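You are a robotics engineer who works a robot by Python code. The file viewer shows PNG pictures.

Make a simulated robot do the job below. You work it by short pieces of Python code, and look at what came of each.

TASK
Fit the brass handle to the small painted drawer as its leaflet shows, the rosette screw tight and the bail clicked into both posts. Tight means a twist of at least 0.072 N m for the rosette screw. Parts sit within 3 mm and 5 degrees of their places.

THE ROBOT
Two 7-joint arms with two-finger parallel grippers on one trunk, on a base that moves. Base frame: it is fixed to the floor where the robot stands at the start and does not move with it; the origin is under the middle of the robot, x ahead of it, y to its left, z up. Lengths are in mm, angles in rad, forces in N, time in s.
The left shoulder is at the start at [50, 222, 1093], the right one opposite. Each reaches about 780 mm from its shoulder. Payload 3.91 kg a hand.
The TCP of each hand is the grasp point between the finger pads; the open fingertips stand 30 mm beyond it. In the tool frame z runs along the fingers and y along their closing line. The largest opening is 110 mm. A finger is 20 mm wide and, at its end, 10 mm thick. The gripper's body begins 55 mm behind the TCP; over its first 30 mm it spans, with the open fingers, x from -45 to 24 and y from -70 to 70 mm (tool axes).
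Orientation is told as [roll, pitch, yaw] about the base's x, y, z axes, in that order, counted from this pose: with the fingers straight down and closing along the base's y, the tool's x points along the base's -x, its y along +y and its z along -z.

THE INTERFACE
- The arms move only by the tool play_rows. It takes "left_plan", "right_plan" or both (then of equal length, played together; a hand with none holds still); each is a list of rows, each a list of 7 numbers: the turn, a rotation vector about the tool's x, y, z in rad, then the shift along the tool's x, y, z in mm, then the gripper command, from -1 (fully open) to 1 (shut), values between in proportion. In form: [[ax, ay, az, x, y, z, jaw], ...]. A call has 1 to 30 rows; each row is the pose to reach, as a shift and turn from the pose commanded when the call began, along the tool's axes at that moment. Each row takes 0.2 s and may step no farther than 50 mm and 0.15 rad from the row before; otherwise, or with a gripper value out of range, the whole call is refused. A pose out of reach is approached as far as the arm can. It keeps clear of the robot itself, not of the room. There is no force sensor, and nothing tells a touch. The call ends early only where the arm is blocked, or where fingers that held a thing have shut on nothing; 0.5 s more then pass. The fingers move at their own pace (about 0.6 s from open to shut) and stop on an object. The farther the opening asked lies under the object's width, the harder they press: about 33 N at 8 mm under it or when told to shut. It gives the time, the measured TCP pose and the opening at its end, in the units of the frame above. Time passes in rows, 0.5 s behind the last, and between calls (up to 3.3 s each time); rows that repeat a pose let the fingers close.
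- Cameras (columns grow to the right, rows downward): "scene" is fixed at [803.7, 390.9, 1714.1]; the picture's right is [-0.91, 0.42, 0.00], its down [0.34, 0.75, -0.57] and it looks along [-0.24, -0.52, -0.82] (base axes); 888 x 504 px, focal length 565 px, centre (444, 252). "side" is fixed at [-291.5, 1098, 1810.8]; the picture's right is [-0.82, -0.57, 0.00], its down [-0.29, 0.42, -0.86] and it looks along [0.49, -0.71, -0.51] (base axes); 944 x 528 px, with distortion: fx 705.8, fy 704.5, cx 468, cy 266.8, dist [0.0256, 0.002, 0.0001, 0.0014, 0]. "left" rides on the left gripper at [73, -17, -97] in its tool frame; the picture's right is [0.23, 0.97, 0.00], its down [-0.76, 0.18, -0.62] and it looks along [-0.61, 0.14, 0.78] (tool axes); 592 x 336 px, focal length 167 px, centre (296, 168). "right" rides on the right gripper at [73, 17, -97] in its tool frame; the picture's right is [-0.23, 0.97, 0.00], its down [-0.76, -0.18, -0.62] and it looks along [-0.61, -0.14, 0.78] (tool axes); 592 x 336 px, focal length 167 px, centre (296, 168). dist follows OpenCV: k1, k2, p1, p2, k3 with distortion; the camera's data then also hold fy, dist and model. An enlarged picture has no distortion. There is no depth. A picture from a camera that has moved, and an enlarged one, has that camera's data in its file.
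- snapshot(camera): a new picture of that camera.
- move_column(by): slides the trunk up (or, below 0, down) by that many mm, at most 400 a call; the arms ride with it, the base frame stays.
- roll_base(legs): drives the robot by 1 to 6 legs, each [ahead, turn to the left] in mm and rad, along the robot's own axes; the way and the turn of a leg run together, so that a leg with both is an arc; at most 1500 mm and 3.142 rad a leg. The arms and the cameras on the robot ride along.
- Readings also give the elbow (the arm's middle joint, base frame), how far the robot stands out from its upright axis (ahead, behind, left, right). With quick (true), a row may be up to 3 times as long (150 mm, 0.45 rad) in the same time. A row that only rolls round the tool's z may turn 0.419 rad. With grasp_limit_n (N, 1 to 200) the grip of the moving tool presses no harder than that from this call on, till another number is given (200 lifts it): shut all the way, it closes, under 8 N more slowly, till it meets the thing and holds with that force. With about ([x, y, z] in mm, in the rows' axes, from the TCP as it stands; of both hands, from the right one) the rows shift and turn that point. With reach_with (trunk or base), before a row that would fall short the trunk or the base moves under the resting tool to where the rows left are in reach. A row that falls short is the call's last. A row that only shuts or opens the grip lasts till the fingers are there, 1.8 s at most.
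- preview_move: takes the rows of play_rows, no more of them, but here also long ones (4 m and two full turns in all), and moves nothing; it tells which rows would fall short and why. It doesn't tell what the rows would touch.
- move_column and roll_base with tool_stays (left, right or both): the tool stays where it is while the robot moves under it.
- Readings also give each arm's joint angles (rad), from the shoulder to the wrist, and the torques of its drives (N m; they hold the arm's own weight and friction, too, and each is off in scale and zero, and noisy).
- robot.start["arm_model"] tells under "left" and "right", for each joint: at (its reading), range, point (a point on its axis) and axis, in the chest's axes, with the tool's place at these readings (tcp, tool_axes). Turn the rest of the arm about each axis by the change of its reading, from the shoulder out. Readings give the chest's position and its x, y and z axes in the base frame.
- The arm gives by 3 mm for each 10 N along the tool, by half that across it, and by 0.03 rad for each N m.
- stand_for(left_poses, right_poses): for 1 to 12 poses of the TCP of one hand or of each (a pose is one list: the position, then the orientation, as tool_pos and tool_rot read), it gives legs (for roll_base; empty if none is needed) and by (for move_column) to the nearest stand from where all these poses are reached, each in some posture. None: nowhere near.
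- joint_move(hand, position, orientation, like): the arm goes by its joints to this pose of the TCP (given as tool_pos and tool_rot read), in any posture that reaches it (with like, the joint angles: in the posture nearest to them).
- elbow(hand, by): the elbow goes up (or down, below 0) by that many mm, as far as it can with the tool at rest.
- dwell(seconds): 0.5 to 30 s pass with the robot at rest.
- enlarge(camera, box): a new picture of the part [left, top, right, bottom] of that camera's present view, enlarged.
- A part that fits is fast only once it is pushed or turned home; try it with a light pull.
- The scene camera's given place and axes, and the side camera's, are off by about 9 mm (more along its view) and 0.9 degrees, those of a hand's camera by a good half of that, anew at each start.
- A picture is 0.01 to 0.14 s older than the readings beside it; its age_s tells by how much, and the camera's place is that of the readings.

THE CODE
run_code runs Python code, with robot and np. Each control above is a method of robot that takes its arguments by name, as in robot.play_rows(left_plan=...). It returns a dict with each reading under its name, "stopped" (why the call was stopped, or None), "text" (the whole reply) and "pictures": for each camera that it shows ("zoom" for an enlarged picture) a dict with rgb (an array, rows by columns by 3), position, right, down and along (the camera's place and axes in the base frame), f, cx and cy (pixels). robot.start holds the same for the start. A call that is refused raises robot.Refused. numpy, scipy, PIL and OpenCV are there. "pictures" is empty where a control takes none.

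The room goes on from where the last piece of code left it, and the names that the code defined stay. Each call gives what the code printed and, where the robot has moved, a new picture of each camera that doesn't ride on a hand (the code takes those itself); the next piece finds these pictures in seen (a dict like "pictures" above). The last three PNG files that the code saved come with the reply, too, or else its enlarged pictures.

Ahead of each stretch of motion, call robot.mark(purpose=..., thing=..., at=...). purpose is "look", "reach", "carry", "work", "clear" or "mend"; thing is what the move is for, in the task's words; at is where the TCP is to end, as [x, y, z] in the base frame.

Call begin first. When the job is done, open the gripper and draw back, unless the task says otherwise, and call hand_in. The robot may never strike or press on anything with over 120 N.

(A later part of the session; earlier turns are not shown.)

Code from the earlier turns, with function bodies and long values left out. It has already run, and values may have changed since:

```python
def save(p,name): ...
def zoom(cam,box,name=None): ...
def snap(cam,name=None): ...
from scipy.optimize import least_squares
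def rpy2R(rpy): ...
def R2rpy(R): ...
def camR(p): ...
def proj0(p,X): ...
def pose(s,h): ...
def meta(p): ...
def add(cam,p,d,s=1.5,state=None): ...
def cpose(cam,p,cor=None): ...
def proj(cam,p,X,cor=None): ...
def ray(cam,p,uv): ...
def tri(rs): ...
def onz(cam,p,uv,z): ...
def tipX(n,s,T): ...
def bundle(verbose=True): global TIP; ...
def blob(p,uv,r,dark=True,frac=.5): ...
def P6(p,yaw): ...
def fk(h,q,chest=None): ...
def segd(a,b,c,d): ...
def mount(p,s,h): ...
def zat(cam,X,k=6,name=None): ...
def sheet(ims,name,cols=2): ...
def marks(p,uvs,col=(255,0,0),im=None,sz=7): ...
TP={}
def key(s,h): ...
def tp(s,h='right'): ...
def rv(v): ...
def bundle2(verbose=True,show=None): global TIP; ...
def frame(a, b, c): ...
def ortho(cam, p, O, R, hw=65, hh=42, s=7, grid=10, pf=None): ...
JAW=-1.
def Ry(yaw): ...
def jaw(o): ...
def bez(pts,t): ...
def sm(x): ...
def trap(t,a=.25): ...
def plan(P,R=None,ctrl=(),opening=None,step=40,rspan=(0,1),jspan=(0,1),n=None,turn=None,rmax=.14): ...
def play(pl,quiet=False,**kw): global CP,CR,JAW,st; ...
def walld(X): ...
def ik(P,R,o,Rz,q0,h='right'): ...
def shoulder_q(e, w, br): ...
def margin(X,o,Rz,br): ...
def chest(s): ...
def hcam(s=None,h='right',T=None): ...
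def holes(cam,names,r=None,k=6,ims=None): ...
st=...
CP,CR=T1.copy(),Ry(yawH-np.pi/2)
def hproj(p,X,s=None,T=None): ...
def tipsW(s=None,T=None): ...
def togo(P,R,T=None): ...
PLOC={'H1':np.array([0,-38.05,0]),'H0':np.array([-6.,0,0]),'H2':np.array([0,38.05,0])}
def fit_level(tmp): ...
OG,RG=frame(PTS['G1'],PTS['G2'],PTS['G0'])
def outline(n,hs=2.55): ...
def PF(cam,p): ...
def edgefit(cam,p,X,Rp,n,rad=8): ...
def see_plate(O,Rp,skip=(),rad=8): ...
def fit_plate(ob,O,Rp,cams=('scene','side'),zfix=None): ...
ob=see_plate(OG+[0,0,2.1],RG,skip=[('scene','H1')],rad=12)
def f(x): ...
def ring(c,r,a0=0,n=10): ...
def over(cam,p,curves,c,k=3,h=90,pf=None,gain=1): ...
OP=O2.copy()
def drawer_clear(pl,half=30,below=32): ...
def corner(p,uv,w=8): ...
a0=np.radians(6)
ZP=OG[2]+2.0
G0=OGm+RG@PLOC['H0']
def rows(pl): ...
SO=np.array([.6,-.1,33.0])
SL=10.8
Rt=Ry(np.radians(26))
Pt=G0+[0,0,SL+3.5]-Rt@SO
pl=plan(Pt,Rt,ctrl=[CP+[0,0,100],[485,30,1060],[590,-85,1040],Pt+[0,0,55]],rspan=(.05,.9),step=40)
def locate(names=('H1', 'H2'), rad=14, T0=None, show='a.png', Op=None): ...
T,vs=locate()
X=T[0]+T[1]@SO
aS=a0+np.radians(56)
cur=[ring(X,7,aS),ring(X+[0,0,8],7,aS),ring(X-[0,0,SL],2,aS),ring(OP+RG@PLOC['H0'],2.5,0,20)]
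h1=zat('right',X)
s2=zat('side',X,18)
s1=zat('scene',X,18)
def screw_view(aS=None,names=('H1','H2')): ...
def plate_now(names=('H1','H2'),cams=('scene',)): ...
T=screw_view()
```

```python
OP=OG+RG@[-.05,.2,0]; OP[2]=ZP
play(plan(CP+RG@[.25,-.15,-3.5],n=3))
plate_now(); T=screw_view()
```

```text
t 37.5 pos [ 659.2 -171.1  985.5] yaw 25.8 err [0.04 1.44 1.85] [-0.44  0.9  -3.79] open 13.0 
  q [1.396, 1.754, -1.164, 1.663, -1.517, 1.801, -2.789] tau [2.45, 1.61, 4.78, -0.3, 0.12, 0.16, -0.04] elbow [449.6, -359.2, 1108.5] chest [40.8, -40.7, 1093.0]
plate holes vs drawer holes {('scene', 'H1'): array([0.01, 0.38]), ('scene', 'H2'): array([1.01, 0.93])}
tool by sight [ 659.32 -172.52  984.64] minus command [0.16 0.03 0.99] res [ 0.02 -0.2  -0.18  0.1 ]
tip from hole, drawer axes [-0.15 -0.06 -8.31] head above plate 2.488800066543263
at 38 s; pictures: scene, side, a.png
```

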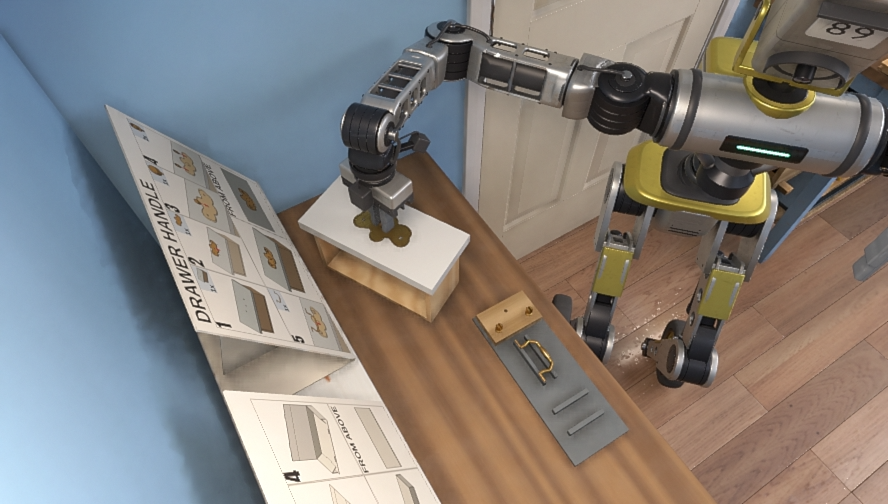

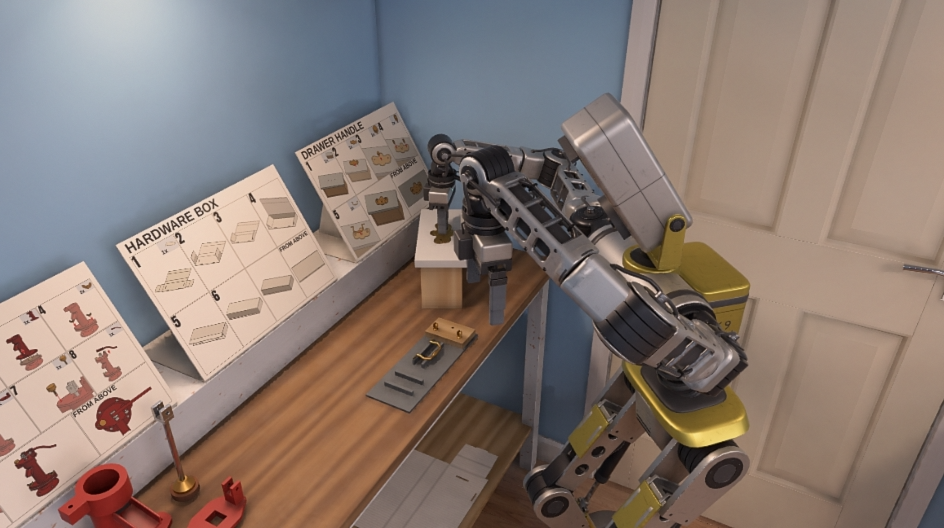

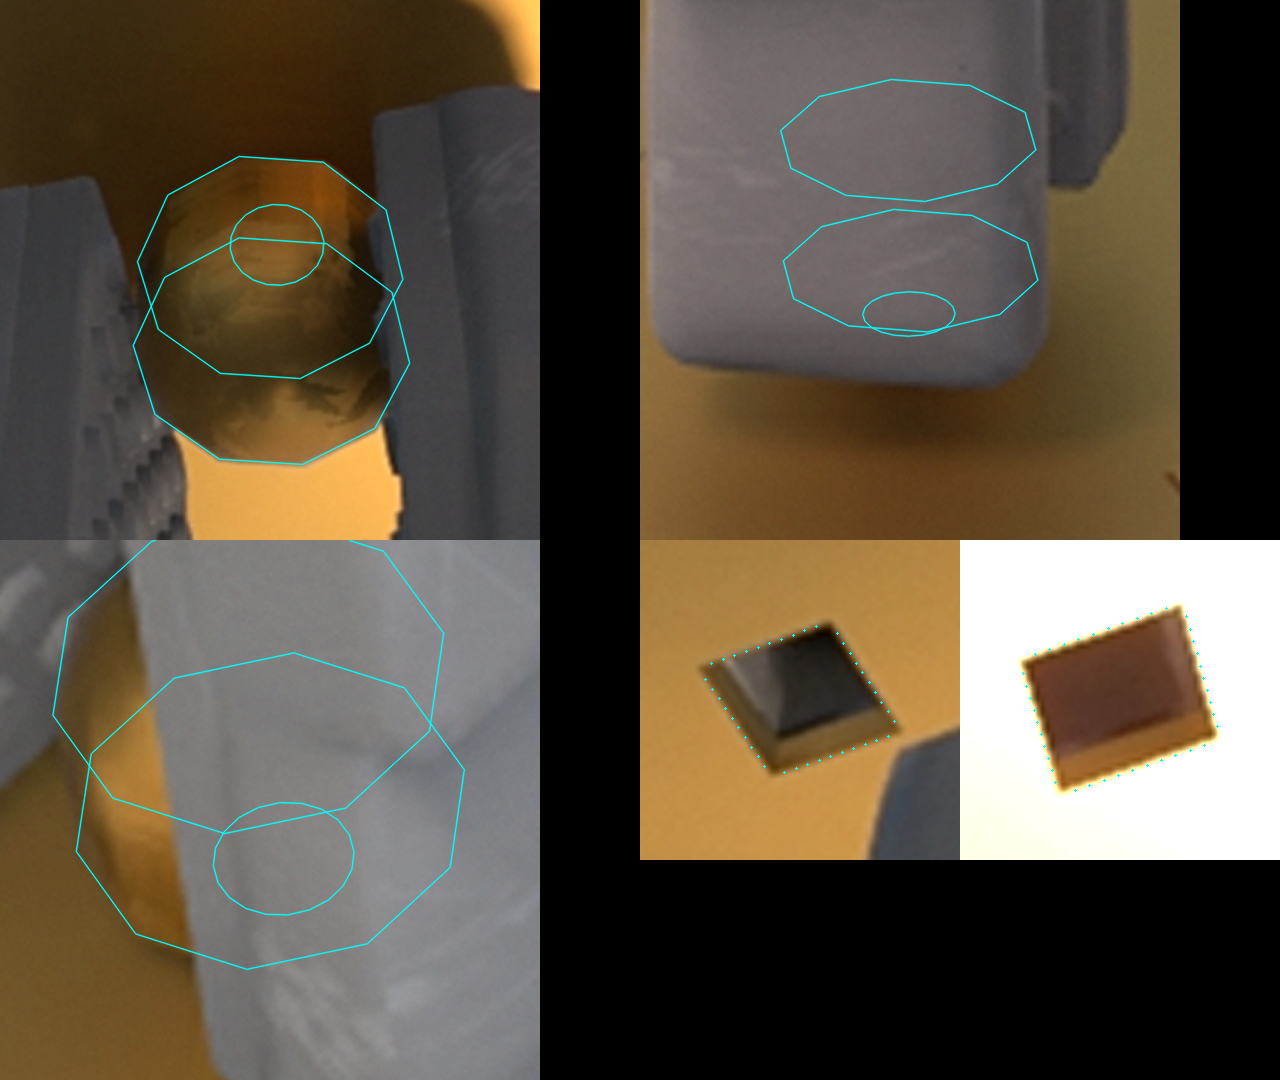

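```python
def turn_plan(ang,dz,step):
    n=int(np.ceil(abs(ang)/step)); ax=CP+CR@SO; pl=[]
    for i in range(1,n+1):
        R=rv([0,0,ang*i/n])@CR; pl.append((ax+[0,0,dz*min(1,i/n)]-R@SO,R,JAW))
    return pl
try: play(turn_plan(-2.83,-1.2,.3))
except robot.Refused as e: print('refused',e)
```

```text
t 39.9 pos [ 657.9 -172.6  985.4] yaw -136.4 err [-0.4   0.78  2.95] [ 2.01 -5.   -3.79] open 13.0 
  q [1.281, 1.773, -1.073, 1.67, -1.492, 1.772, 0.037] tau [1.78, 3.65, 4.67, -0.1, 0.11, -0.11, 0.02] elbow [447.6, -364.0, 1114.4] chest [40.2, -41.6, 1093.6]
at 40 s; pictures: scene, side
```

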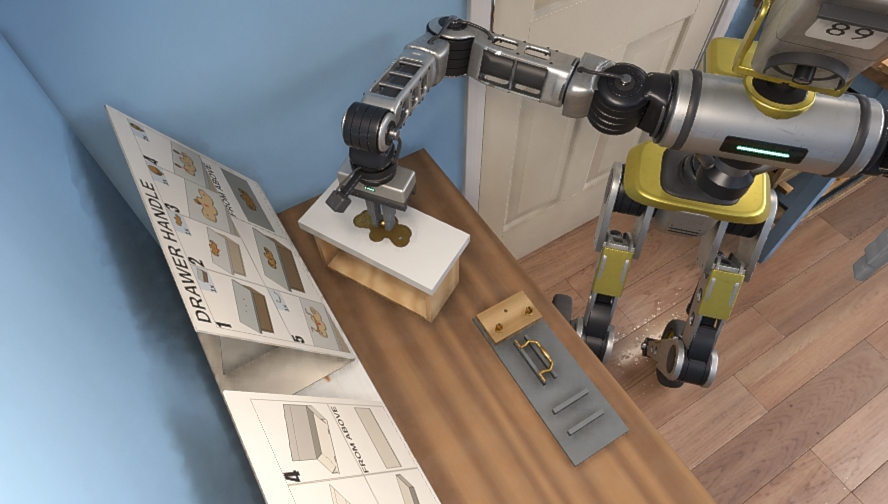

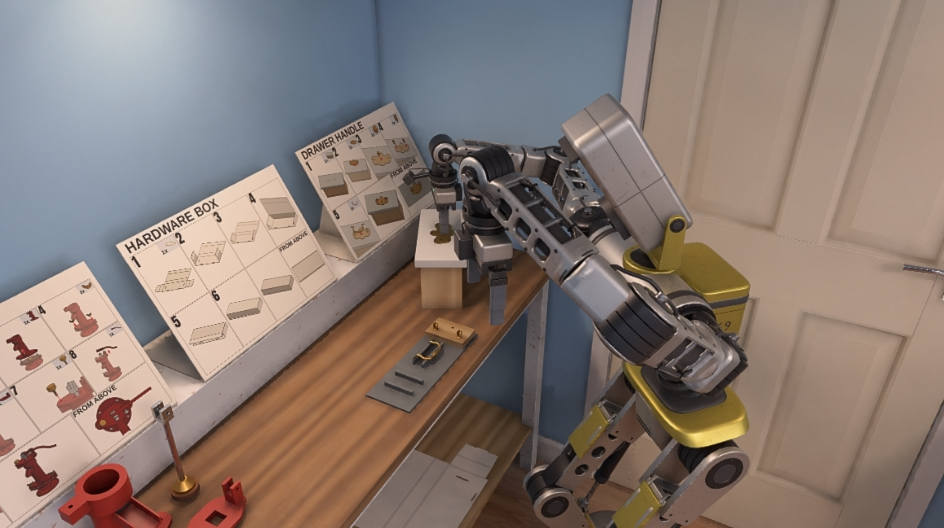

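```python
plate_now(); T=screw_view()
```

```text
plate holes vs drawer holes {('scene', 'H1'): array([0.01, 0.38]), ('scene', 'H2'): array([1.03, 0.99])}
tool by sight [ 658.21 -173.25  984.34] minus command [-0.09  0.13  1.88] res [-0.23 -0.67  0.32  0.62]
tip from hole, drawer axes [-0.02  0.13 -8.61] head above plate 2.1880845001116995
at 40 s; pictures: a.png
```

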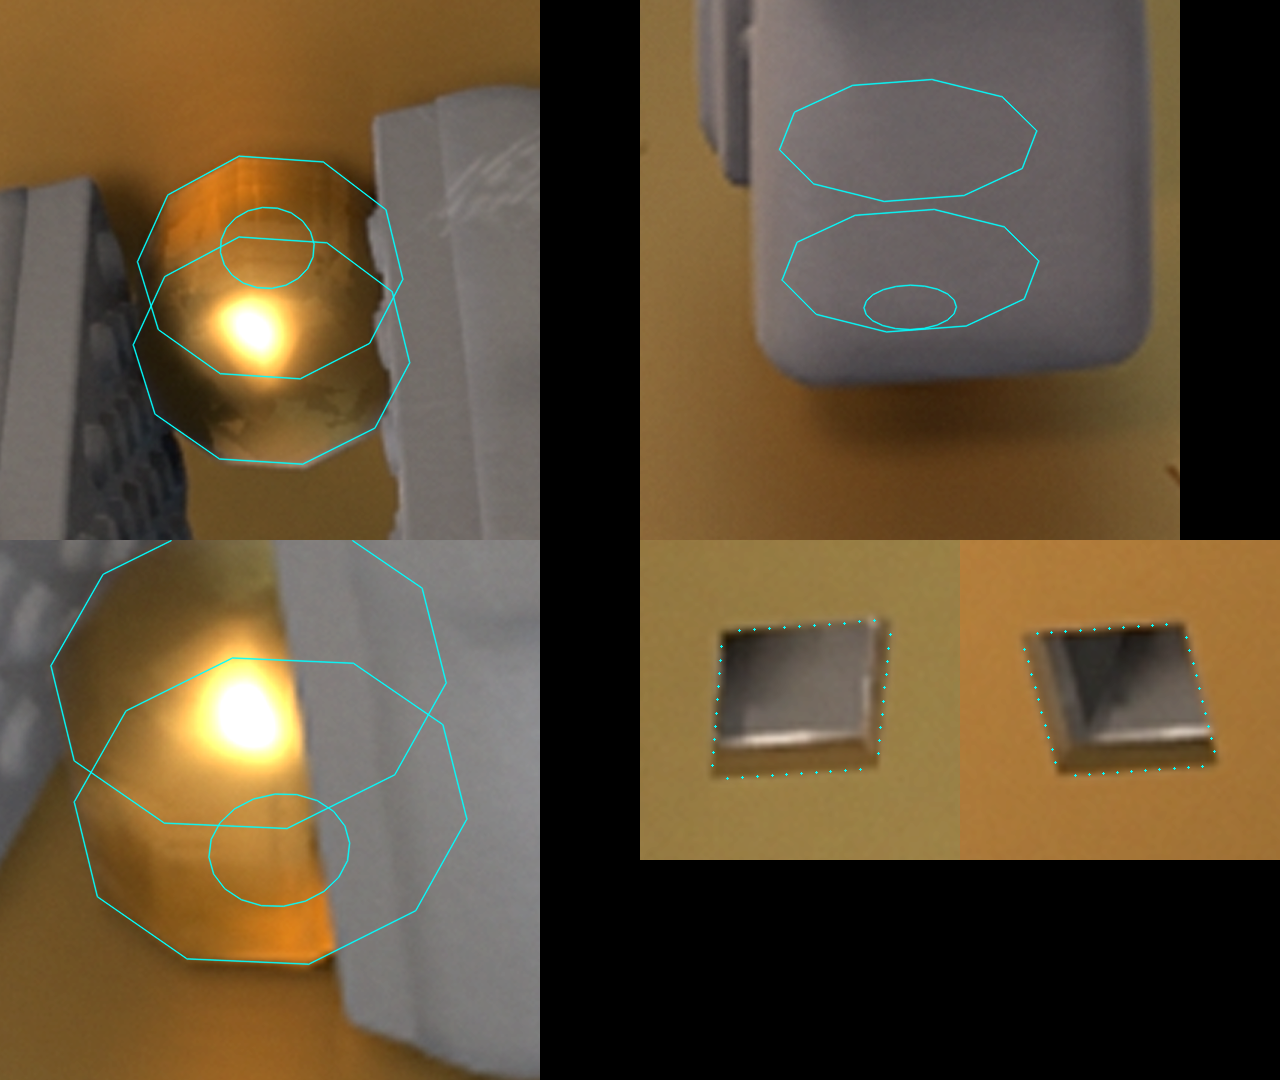

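```python
play(turn_plan(-2.825,0,.41))
T=screw_view()
```

```text
t 42.0 pos [ 658.4 -171.7  984.8] yaw 61.8 err [-0.46  0.62  2.35] [ 5.41  1.65 -2.96] open 13.0 
  q [1.309, 1.763, -1.094, 1.66, -1.496, 1.78, 2.862] tau [2.24, 4.52, 4.0, -0.62, -0.4, 0.25, 0.05] elbow [449.8, -359.2, 1111.9] chest [40.1, -41.3, 1093.5]
tool by sight [ 659.05 -172.49  983.9 ] minus command [ 0.19 -0.17  1.45] res [ 0.12 -0.08 -0.25 -0.  ]
tip from hole, drawer axes [-0.12 -0.02 -9.05] head above plate 1.7481234254797755
at 42 s; pictures: scene, side, a.png
```

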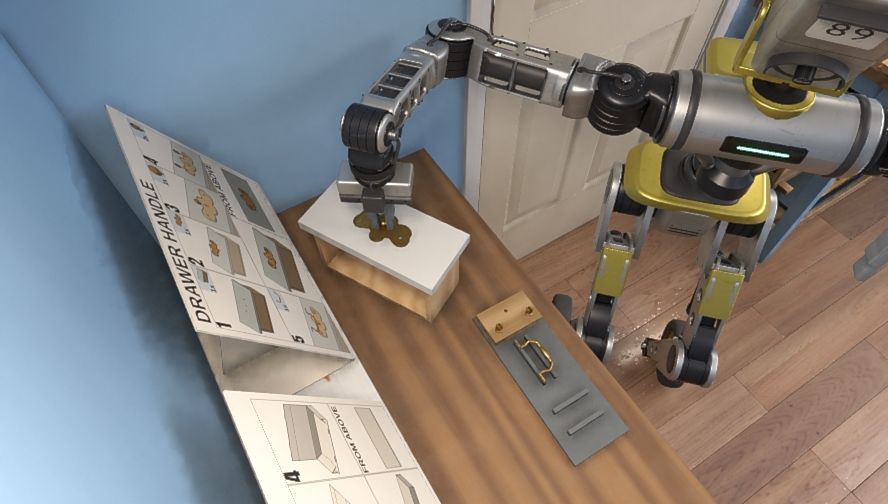

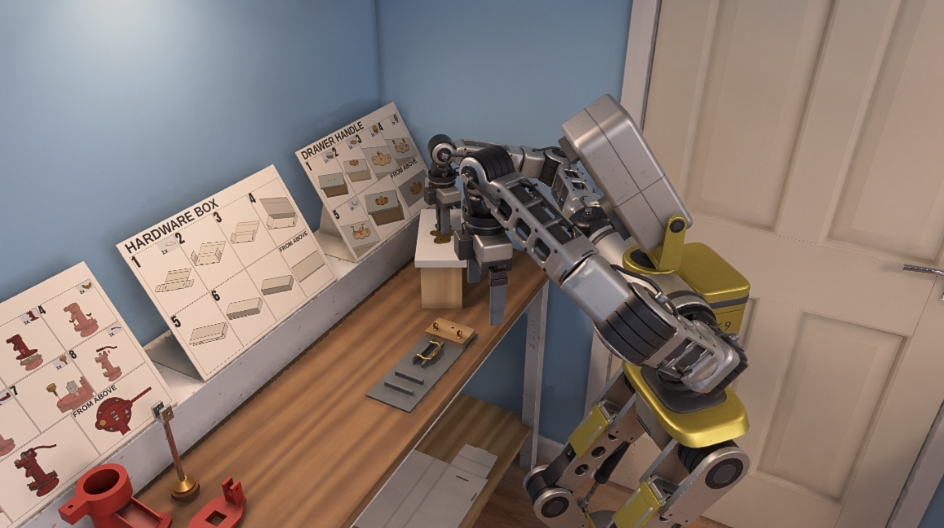

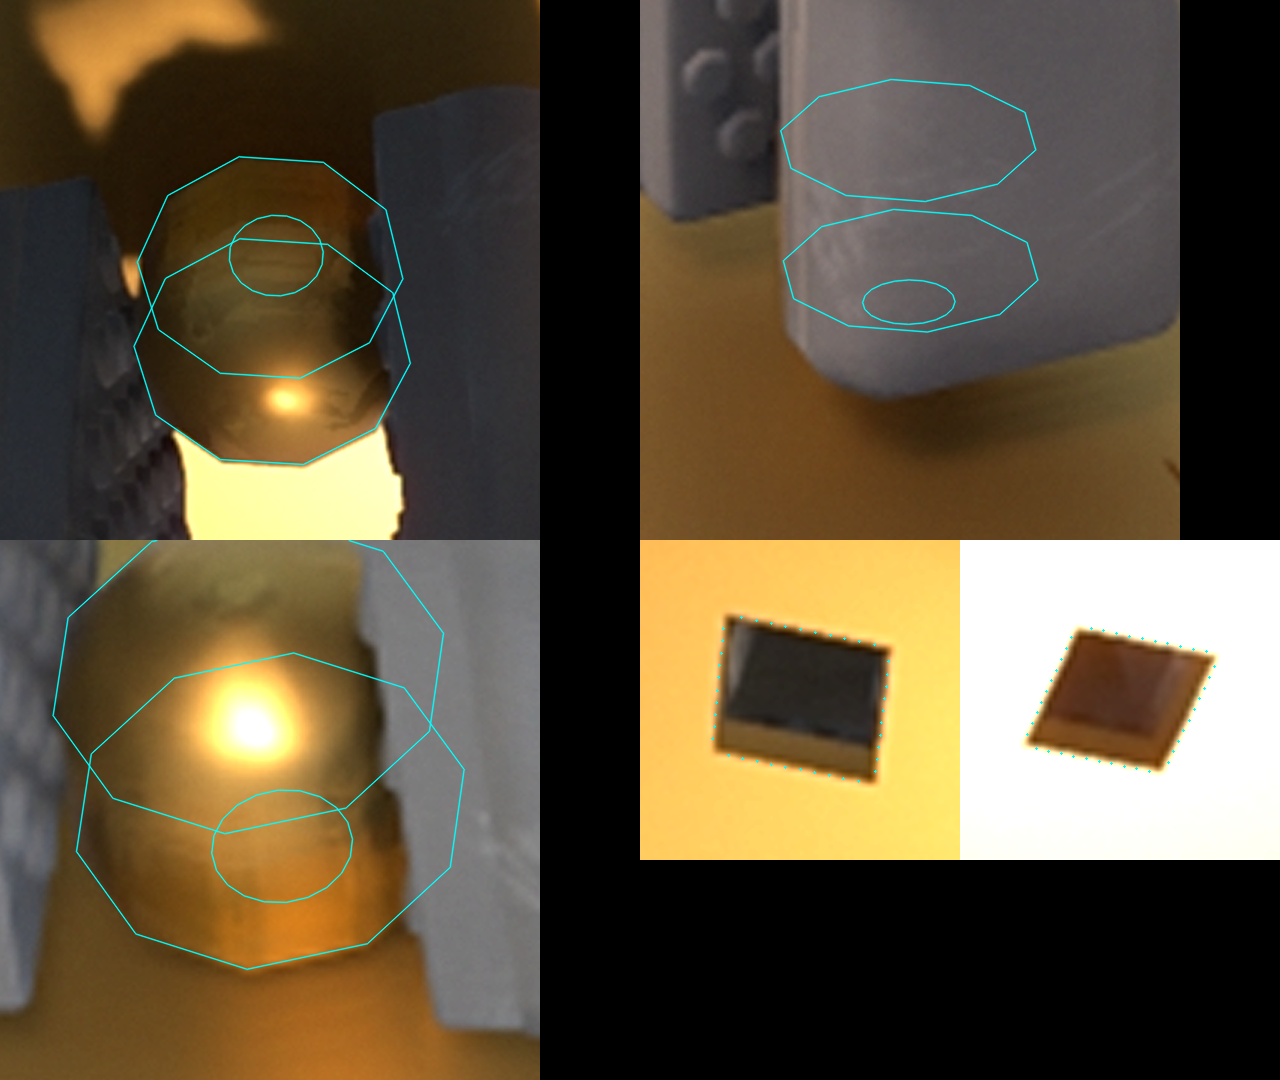

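```python
AX=(CP+CR@SO)[:2].copy(); print(AX,G0)
def rewind(ang=9*np.pi/5,z=983.0,op=21):
    n=int(np.ceil(ang/.41)); P=np.r_[AX,z]
    pl=[(CP,CR,jaw(op))]+[(CP+(P-CP)*min(1,i/8),rv([0,0,ang*i/n])@CR,jaw(op)) for i in range(1,n+1)]
    return pl+[pl[-1],(pl[-1][0],pl[-1][1],1.)]
play(rewind(),grasp_limit_n=12)
SO=np.array([0,0,983.0-ZP-1.75])
T=screw_view()
```

```text
[ 658.66 -172.9 ] [ 658.87 -172.75  949.15]
t 47.0 pos [ 658.5 -172.4  981.9] yaw 26.2 err [-0.16  0.5  -1.1 ] [-1.36 -1.78  3.35] open 13.1 
  q [1.351, 1.759, -1.133, 1.667, -1.508, 1.787, -2.798] tau [3.19, 4.18, 5.4, 0.03, 0.01, 0.16, -0.06] elbow [447.0, -359.7, 1109.1] chest [40.6, -41.5, 1093.9]
tool by sight [ 658.99 -172.64  982.15] minus command [ 0.33  0.25 -0.85] res [-0.03  0.01 -0.02  0.05]
tip from hole, drawer axes [ 0.2  -0.07 -9.9 ] head above plate 0.8973341150432361
at 47 s; pictures: scene, side, a.png
```

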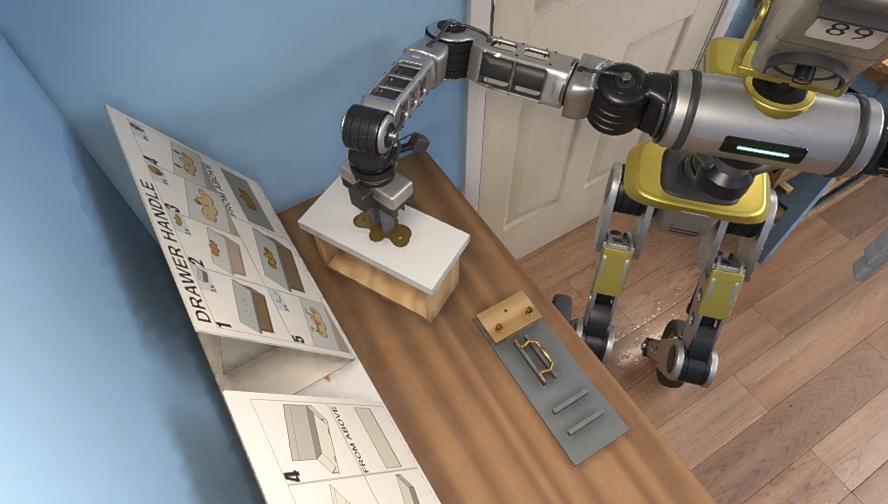

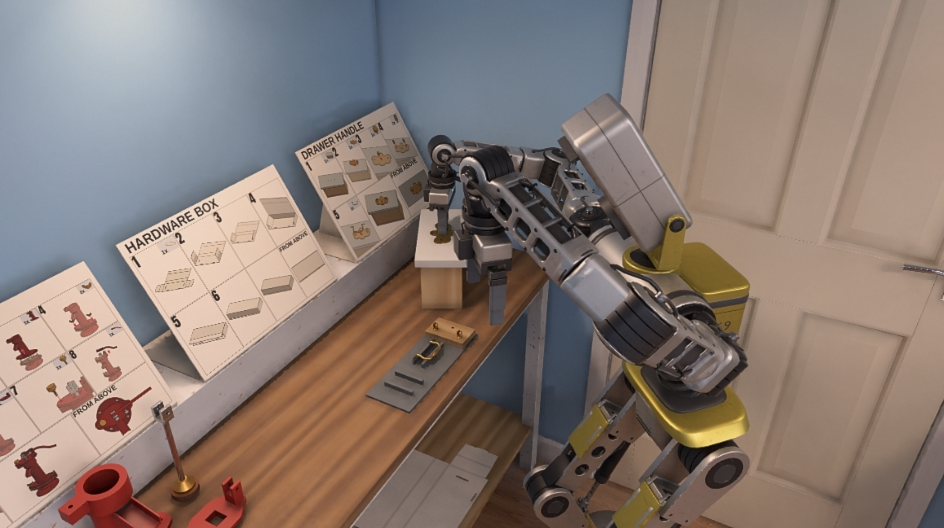

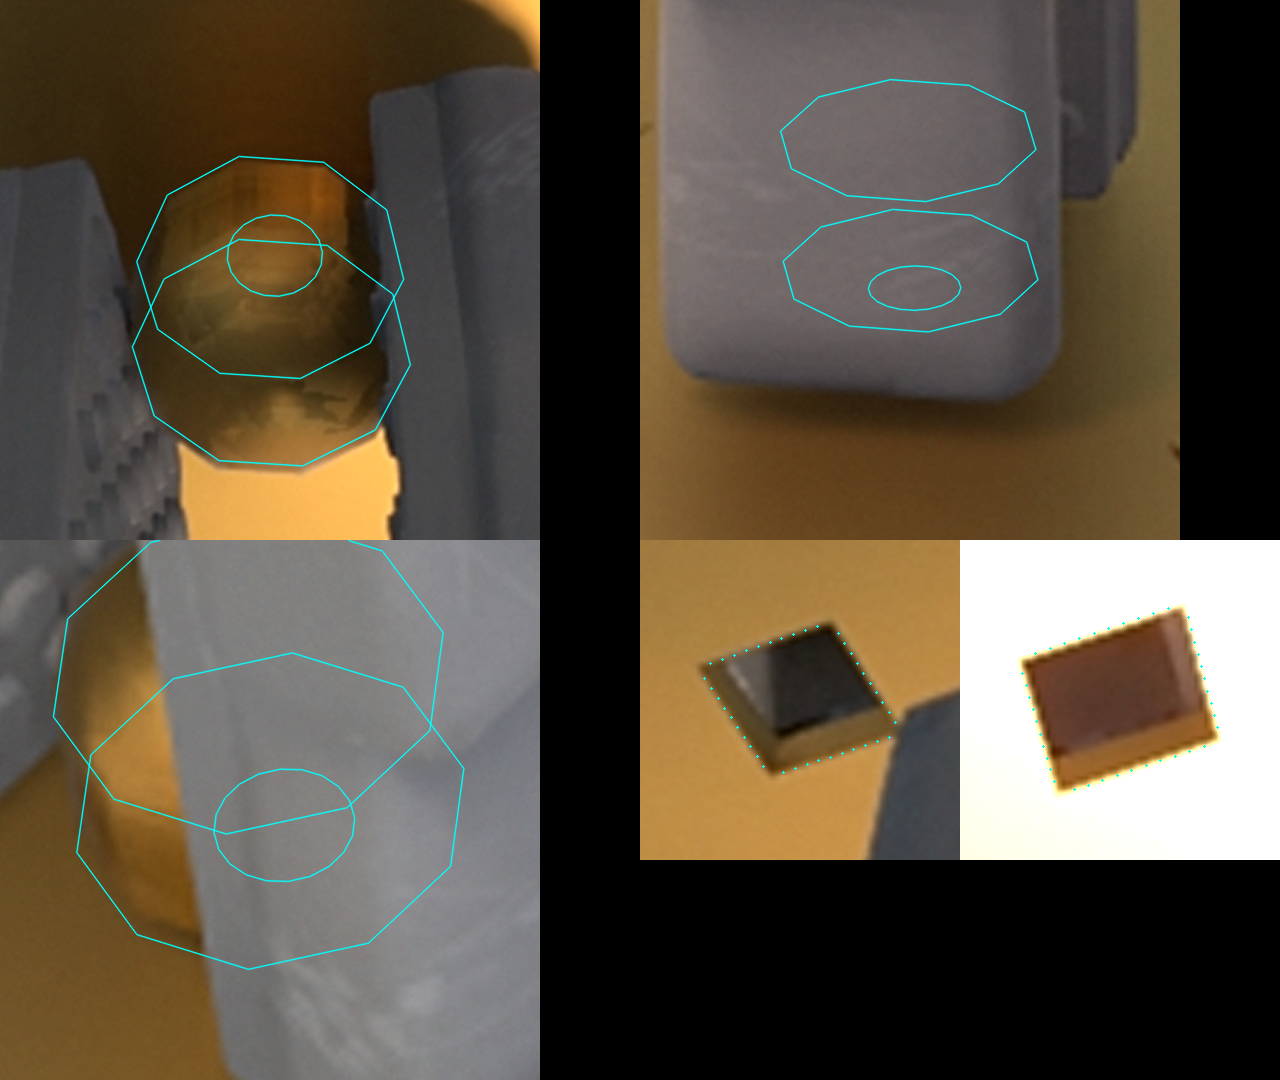

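```python
def headpic(gain=1.6):
    X=CP+CR@[0,0,32]; h=zat('right',X); return over('right',h,[],X+[0,0,4],k=3,h=65,pf=lambda X:hproj(h,X,T=(CP,CR)),gain=gain)
b4=headpic()
SO=np.array([0.,0,31.3])
play(turn_plan(-9*np.pi/5,-.9,.41))
T=screw_view(); sheet([b4,headpic()],'b.png')
```

```text
t 50.3 pos [ 659.  -172.2  982.1] yaw 61.7 err [0.34 0.7  0.  ] [-0.47 -0.88 -4.97] open 13.1 
  q [1.281, 1.766, -1.08, 1.667, -1.496, 1.77, 2.868] tau [3.08, 4.06, 6.05, -0.07, -0.15, -0.1, -0.02] elbow [446.2, -361.9, 1114.3] chest [40.6, -41.6, 1093.6]
tool by sight [ 658.84 -172.61  981.62] minus command [ 0.18  0.28 -0.48] res [ 0.02  0.02 -0.04 -0.1 ]
tip from hole, drawer axes [ 0.07  0.09 -9.63] head above plate 1.1688180040562202
at 50 s; pictures: scene, side, a.png, b.png
```

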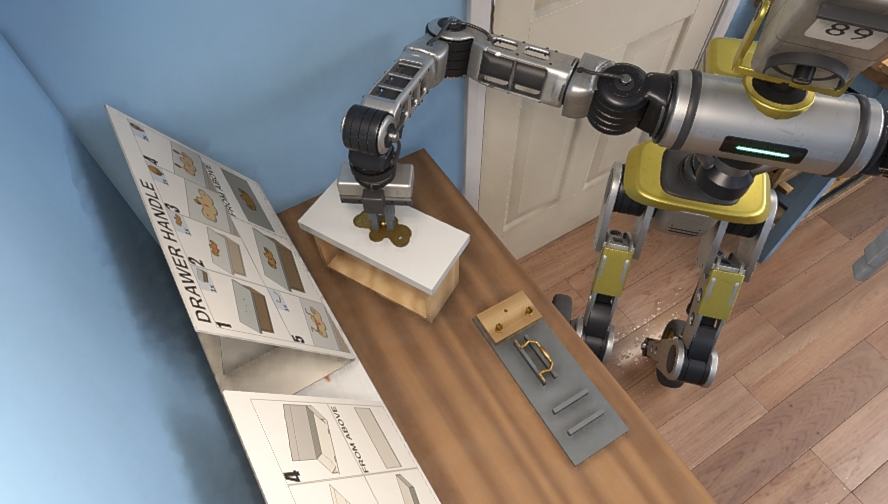

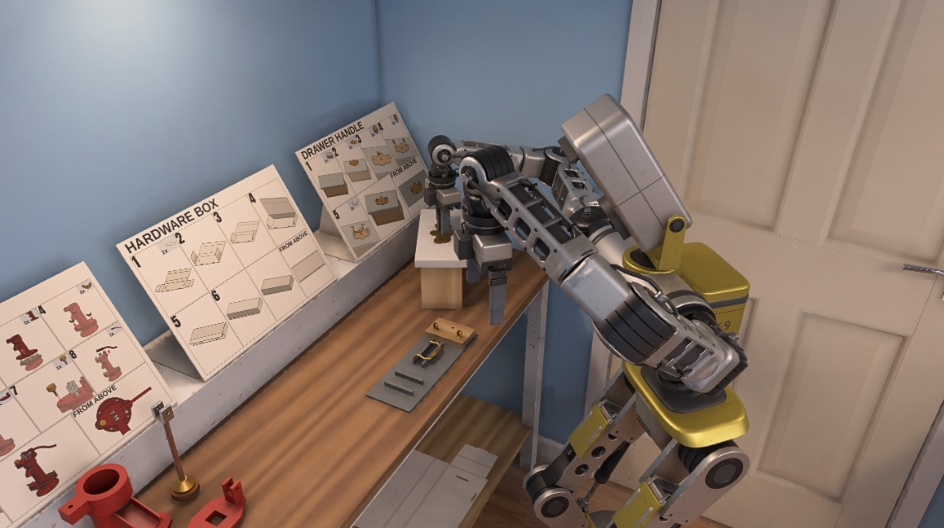

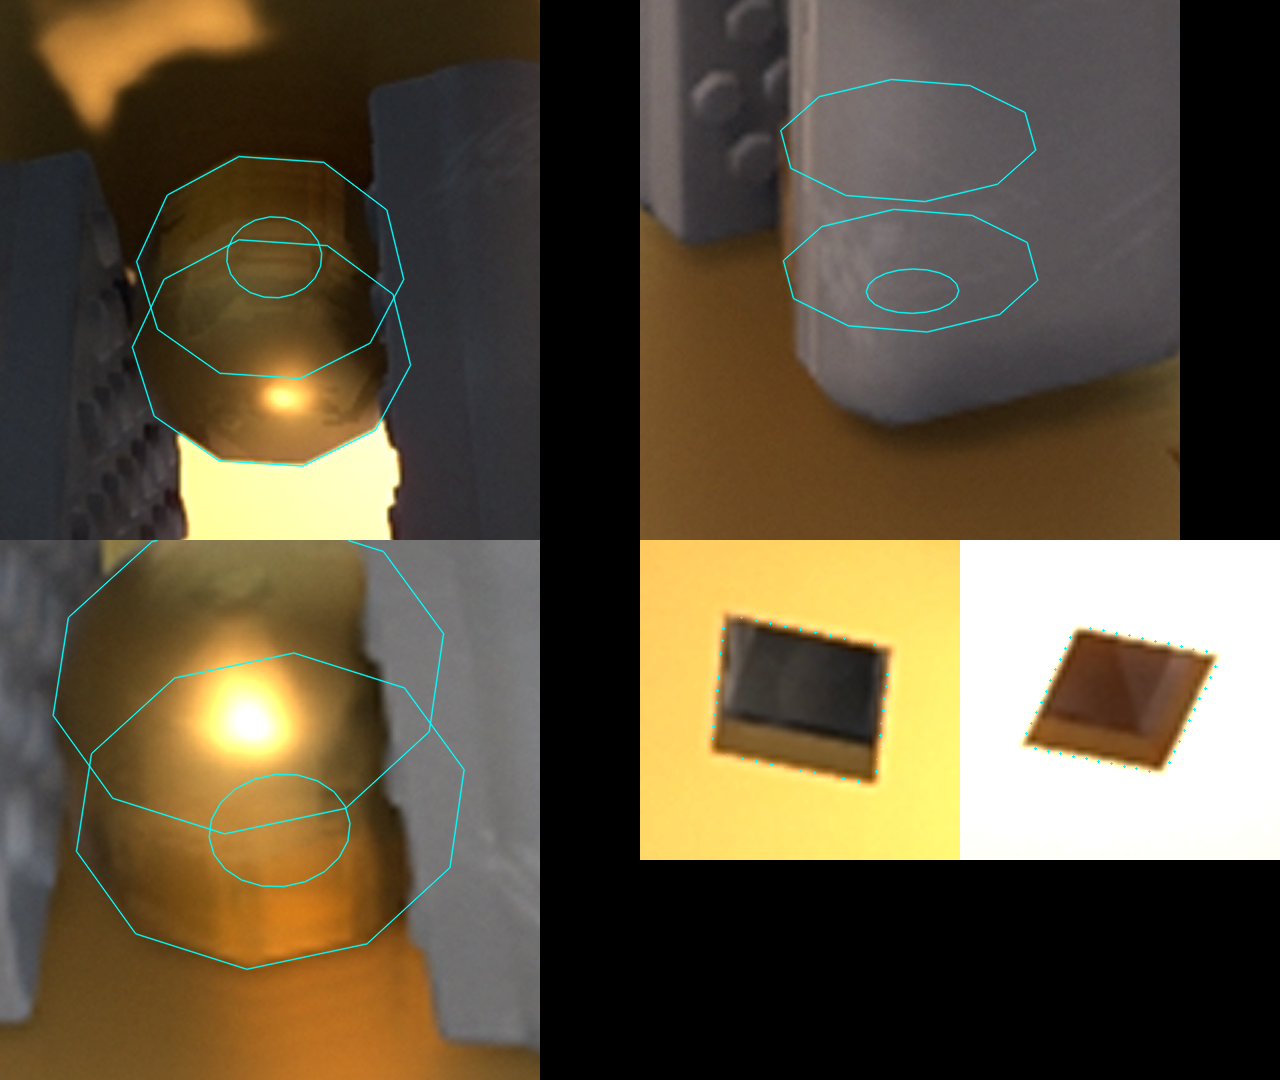

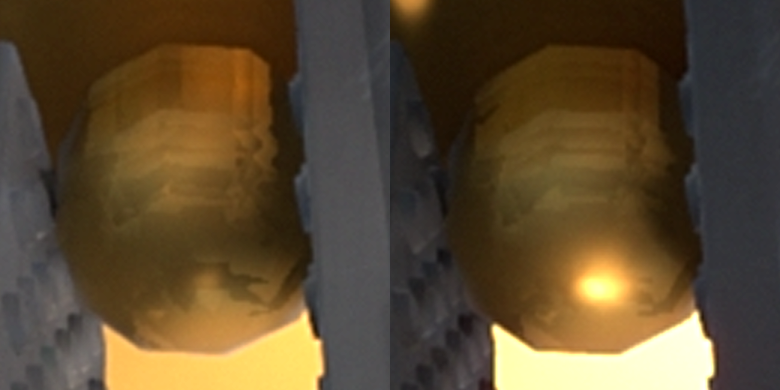

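```python
play(rewind(z=983.2),grasp_limit_n=12)
T,_=locate(); SO=np.array([0,0,T[0][2]-ZP-1.15]); b4=headpic()
play(turn_plan(-9*np.pi/5,-.9,.41))
T=screw_view(); sheet([b4,headpic()],'b.png'); plate_now()
```

```text
t 55.2 pos [ 658.4 -172.6  984.4] yaw 26.2 err [-0.26  0.3   1.2 ] [ 1.78 -1.36  4.35] open 13.1 
  q [1.358, 1.765, -1.136, 1.669, -1.506, 1.787, -2.798] tau [3.4, 2.51, 5.79, -0.21, -0.01, 0.04, -0.02] elbow [447.5, -361.5, 1113.7] chest [40.6, -41.6, 1093.7]
tool by sight [ 658.05 -173.23  983.07] minus command [-0.61 -0.33 -0.13] res [ 0.16 -0.21 -0.2   0.05]
t 58.5 pos [ 658.6 -172.8  982.4] yaw 61.6 err [-0.06  0.1   0.1 ] [-0.47 -0.88 -6.97] open 13.1 
  q [1.272, 1.77, -1.072, 1.667, -1.494, 1.772, 2.866] tau [2.54, 3.02, 5.38, 0.18, 0.15, -0.24, 0.02] elbow [448.5, -360.1, 1112.3] chest [40.3, -41.8, 1093.2]
tool by sight [ 658.4  -173.42  982.25] minus command [-0.27 -0.52 -0.05] res [-0.18  0.53  0.16 -0.64]
tip from hole, drawer axes [ -0.75  -0.34 -10.48] head above plate 0.32282128593169546
plate holes vs drawer holes {('scene', 'H1'): array([0.03, 0.07]), ('scene', 'H2'): array([ 1.04, -0.03])}
at 58 s; pictures: scene, side, a.png, b.png
```

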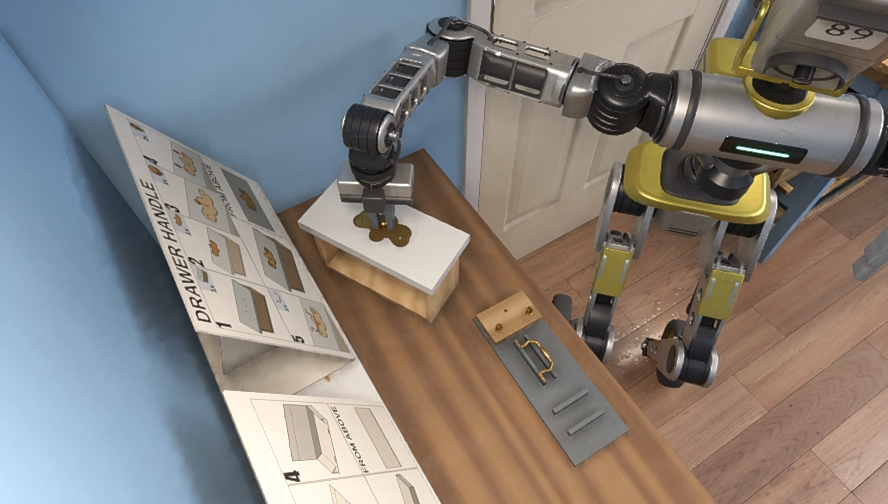

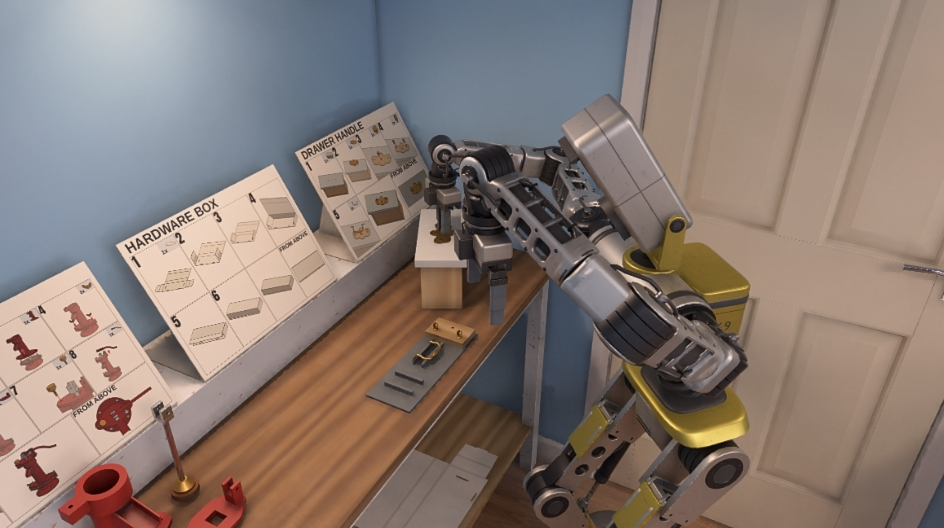

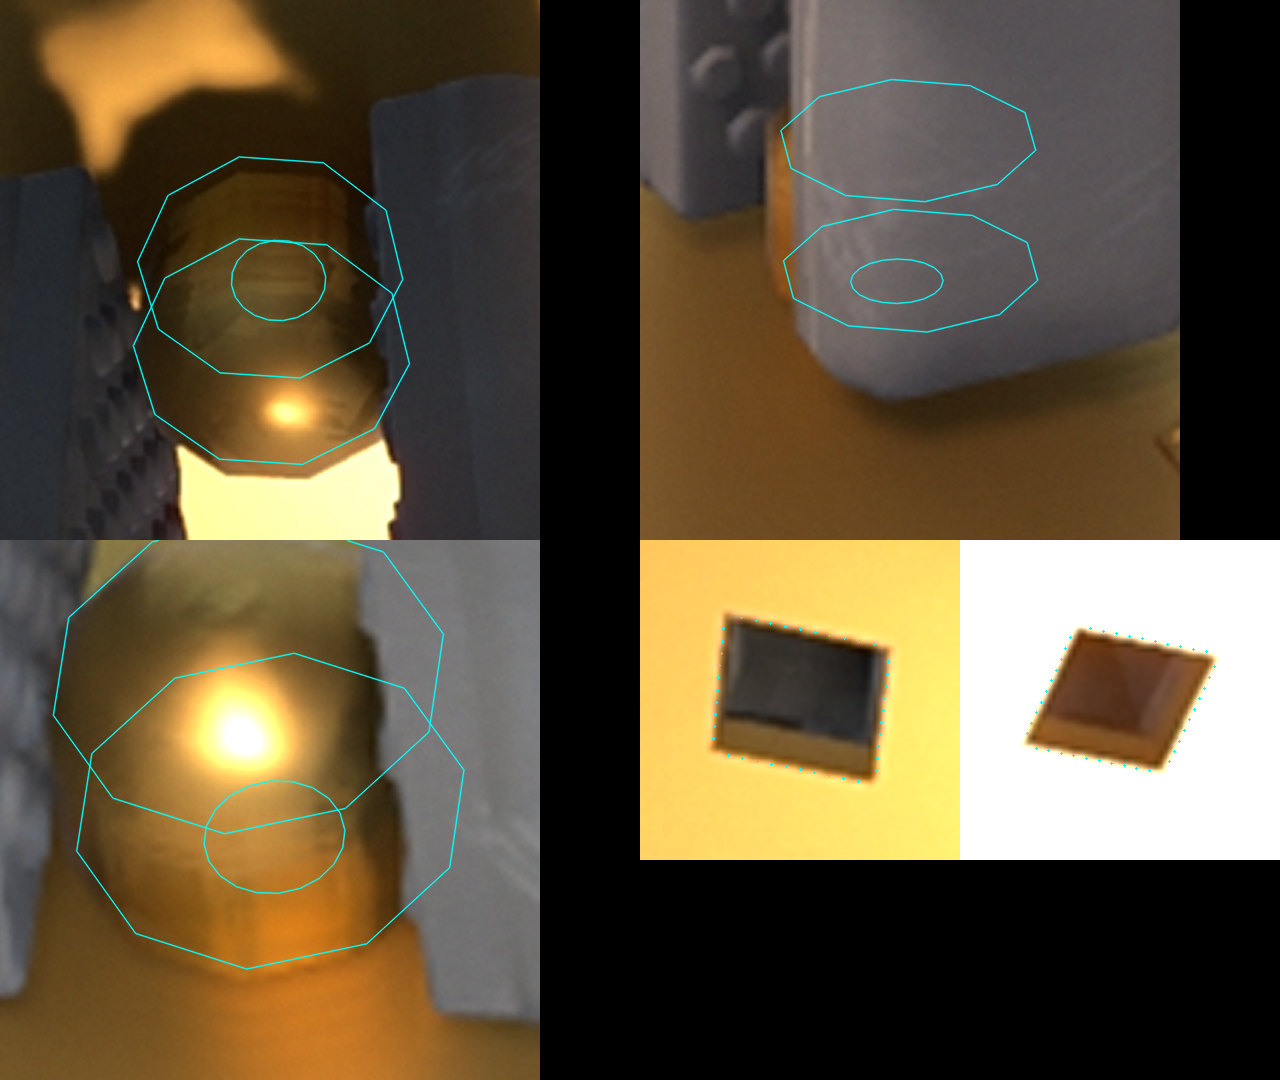

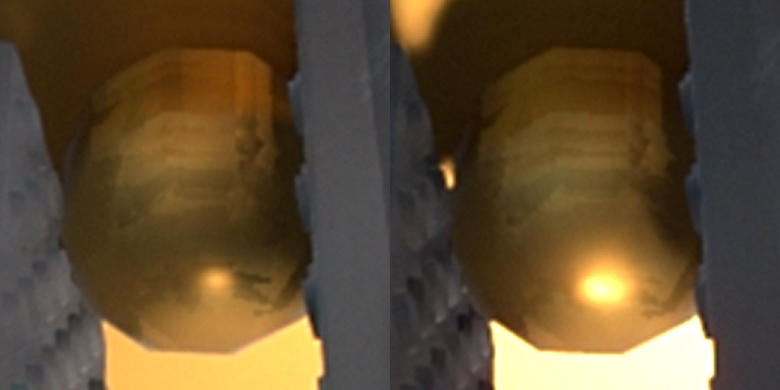

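```python
AX=np.array([658.95,-172.85])
play(rewind(z=983.0),grasp_limit_n=12)
T,_=locate(); SO=T[1].T@(np.r_[AX,ZP+.4]-T[0]); SO[1]=0; print('SO',SO); b4=headpic()
play(turn_plan(-2.0,-.3,.41))
T=screw_view(); sheet([b4,headpic()],'b.png'); plate_now()
```

```text
t 63.4 pos [ 659.3 -172.4  984.2] yaw 25.8 err [0.35 0.45 1.2 ] [ 0.    0.   -2.65] open 12.9 
  q [1.297, 1.765, -1.084, 1.665, -1.496, 1.78, -2.794] tau [3.35, 3.44, 5.72, -0.23, 0.06, 0.02, 0.02] elbow [449.9, -363.1, 1113.8] chest [40.6, -41.6, 1093.4]
tool by sight [ 658.64 -172.87  983.53] minus command [-0.31 -0.02  0.53] res [ 0.13  0.26 -0.15 -0.34]
SO [-0.29  0.   33.98]
t 64.9 pos [ 659.2 -172.4  983.9] yaw -89.2 err [-0.    0.04  1.2 ] [ -3.96  -2.08 -10.65] open 12.9 
  q [1.342, 1.758, -1.124, 1.665, -1.51, 1.792, -0.784] tau [2.62, 1.84, 5.33, 0.11, 0.06, -0.24, -0.01] elbow [447.6, -359.5, 1111.1] chest [40.3, -41.7, 1093.7]
tool by sight [ 658.72 -172.51  983.47] minus command [-0.48 -0.07  0.77] res [ 0.21 -0.5  -0.22  0.4 ]
tip from hole, drawer axes [ -0.17  -0.13 -10.46] head above plate 0.3409828857791126
plate holes vs drawer holes {('scene', 'H1'): array([0.01, 0.1 ]), ('scene', 'H2'): array([0.08, 0.06])}
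at 65 s; pictures: scene, side, a.png, b.png
```

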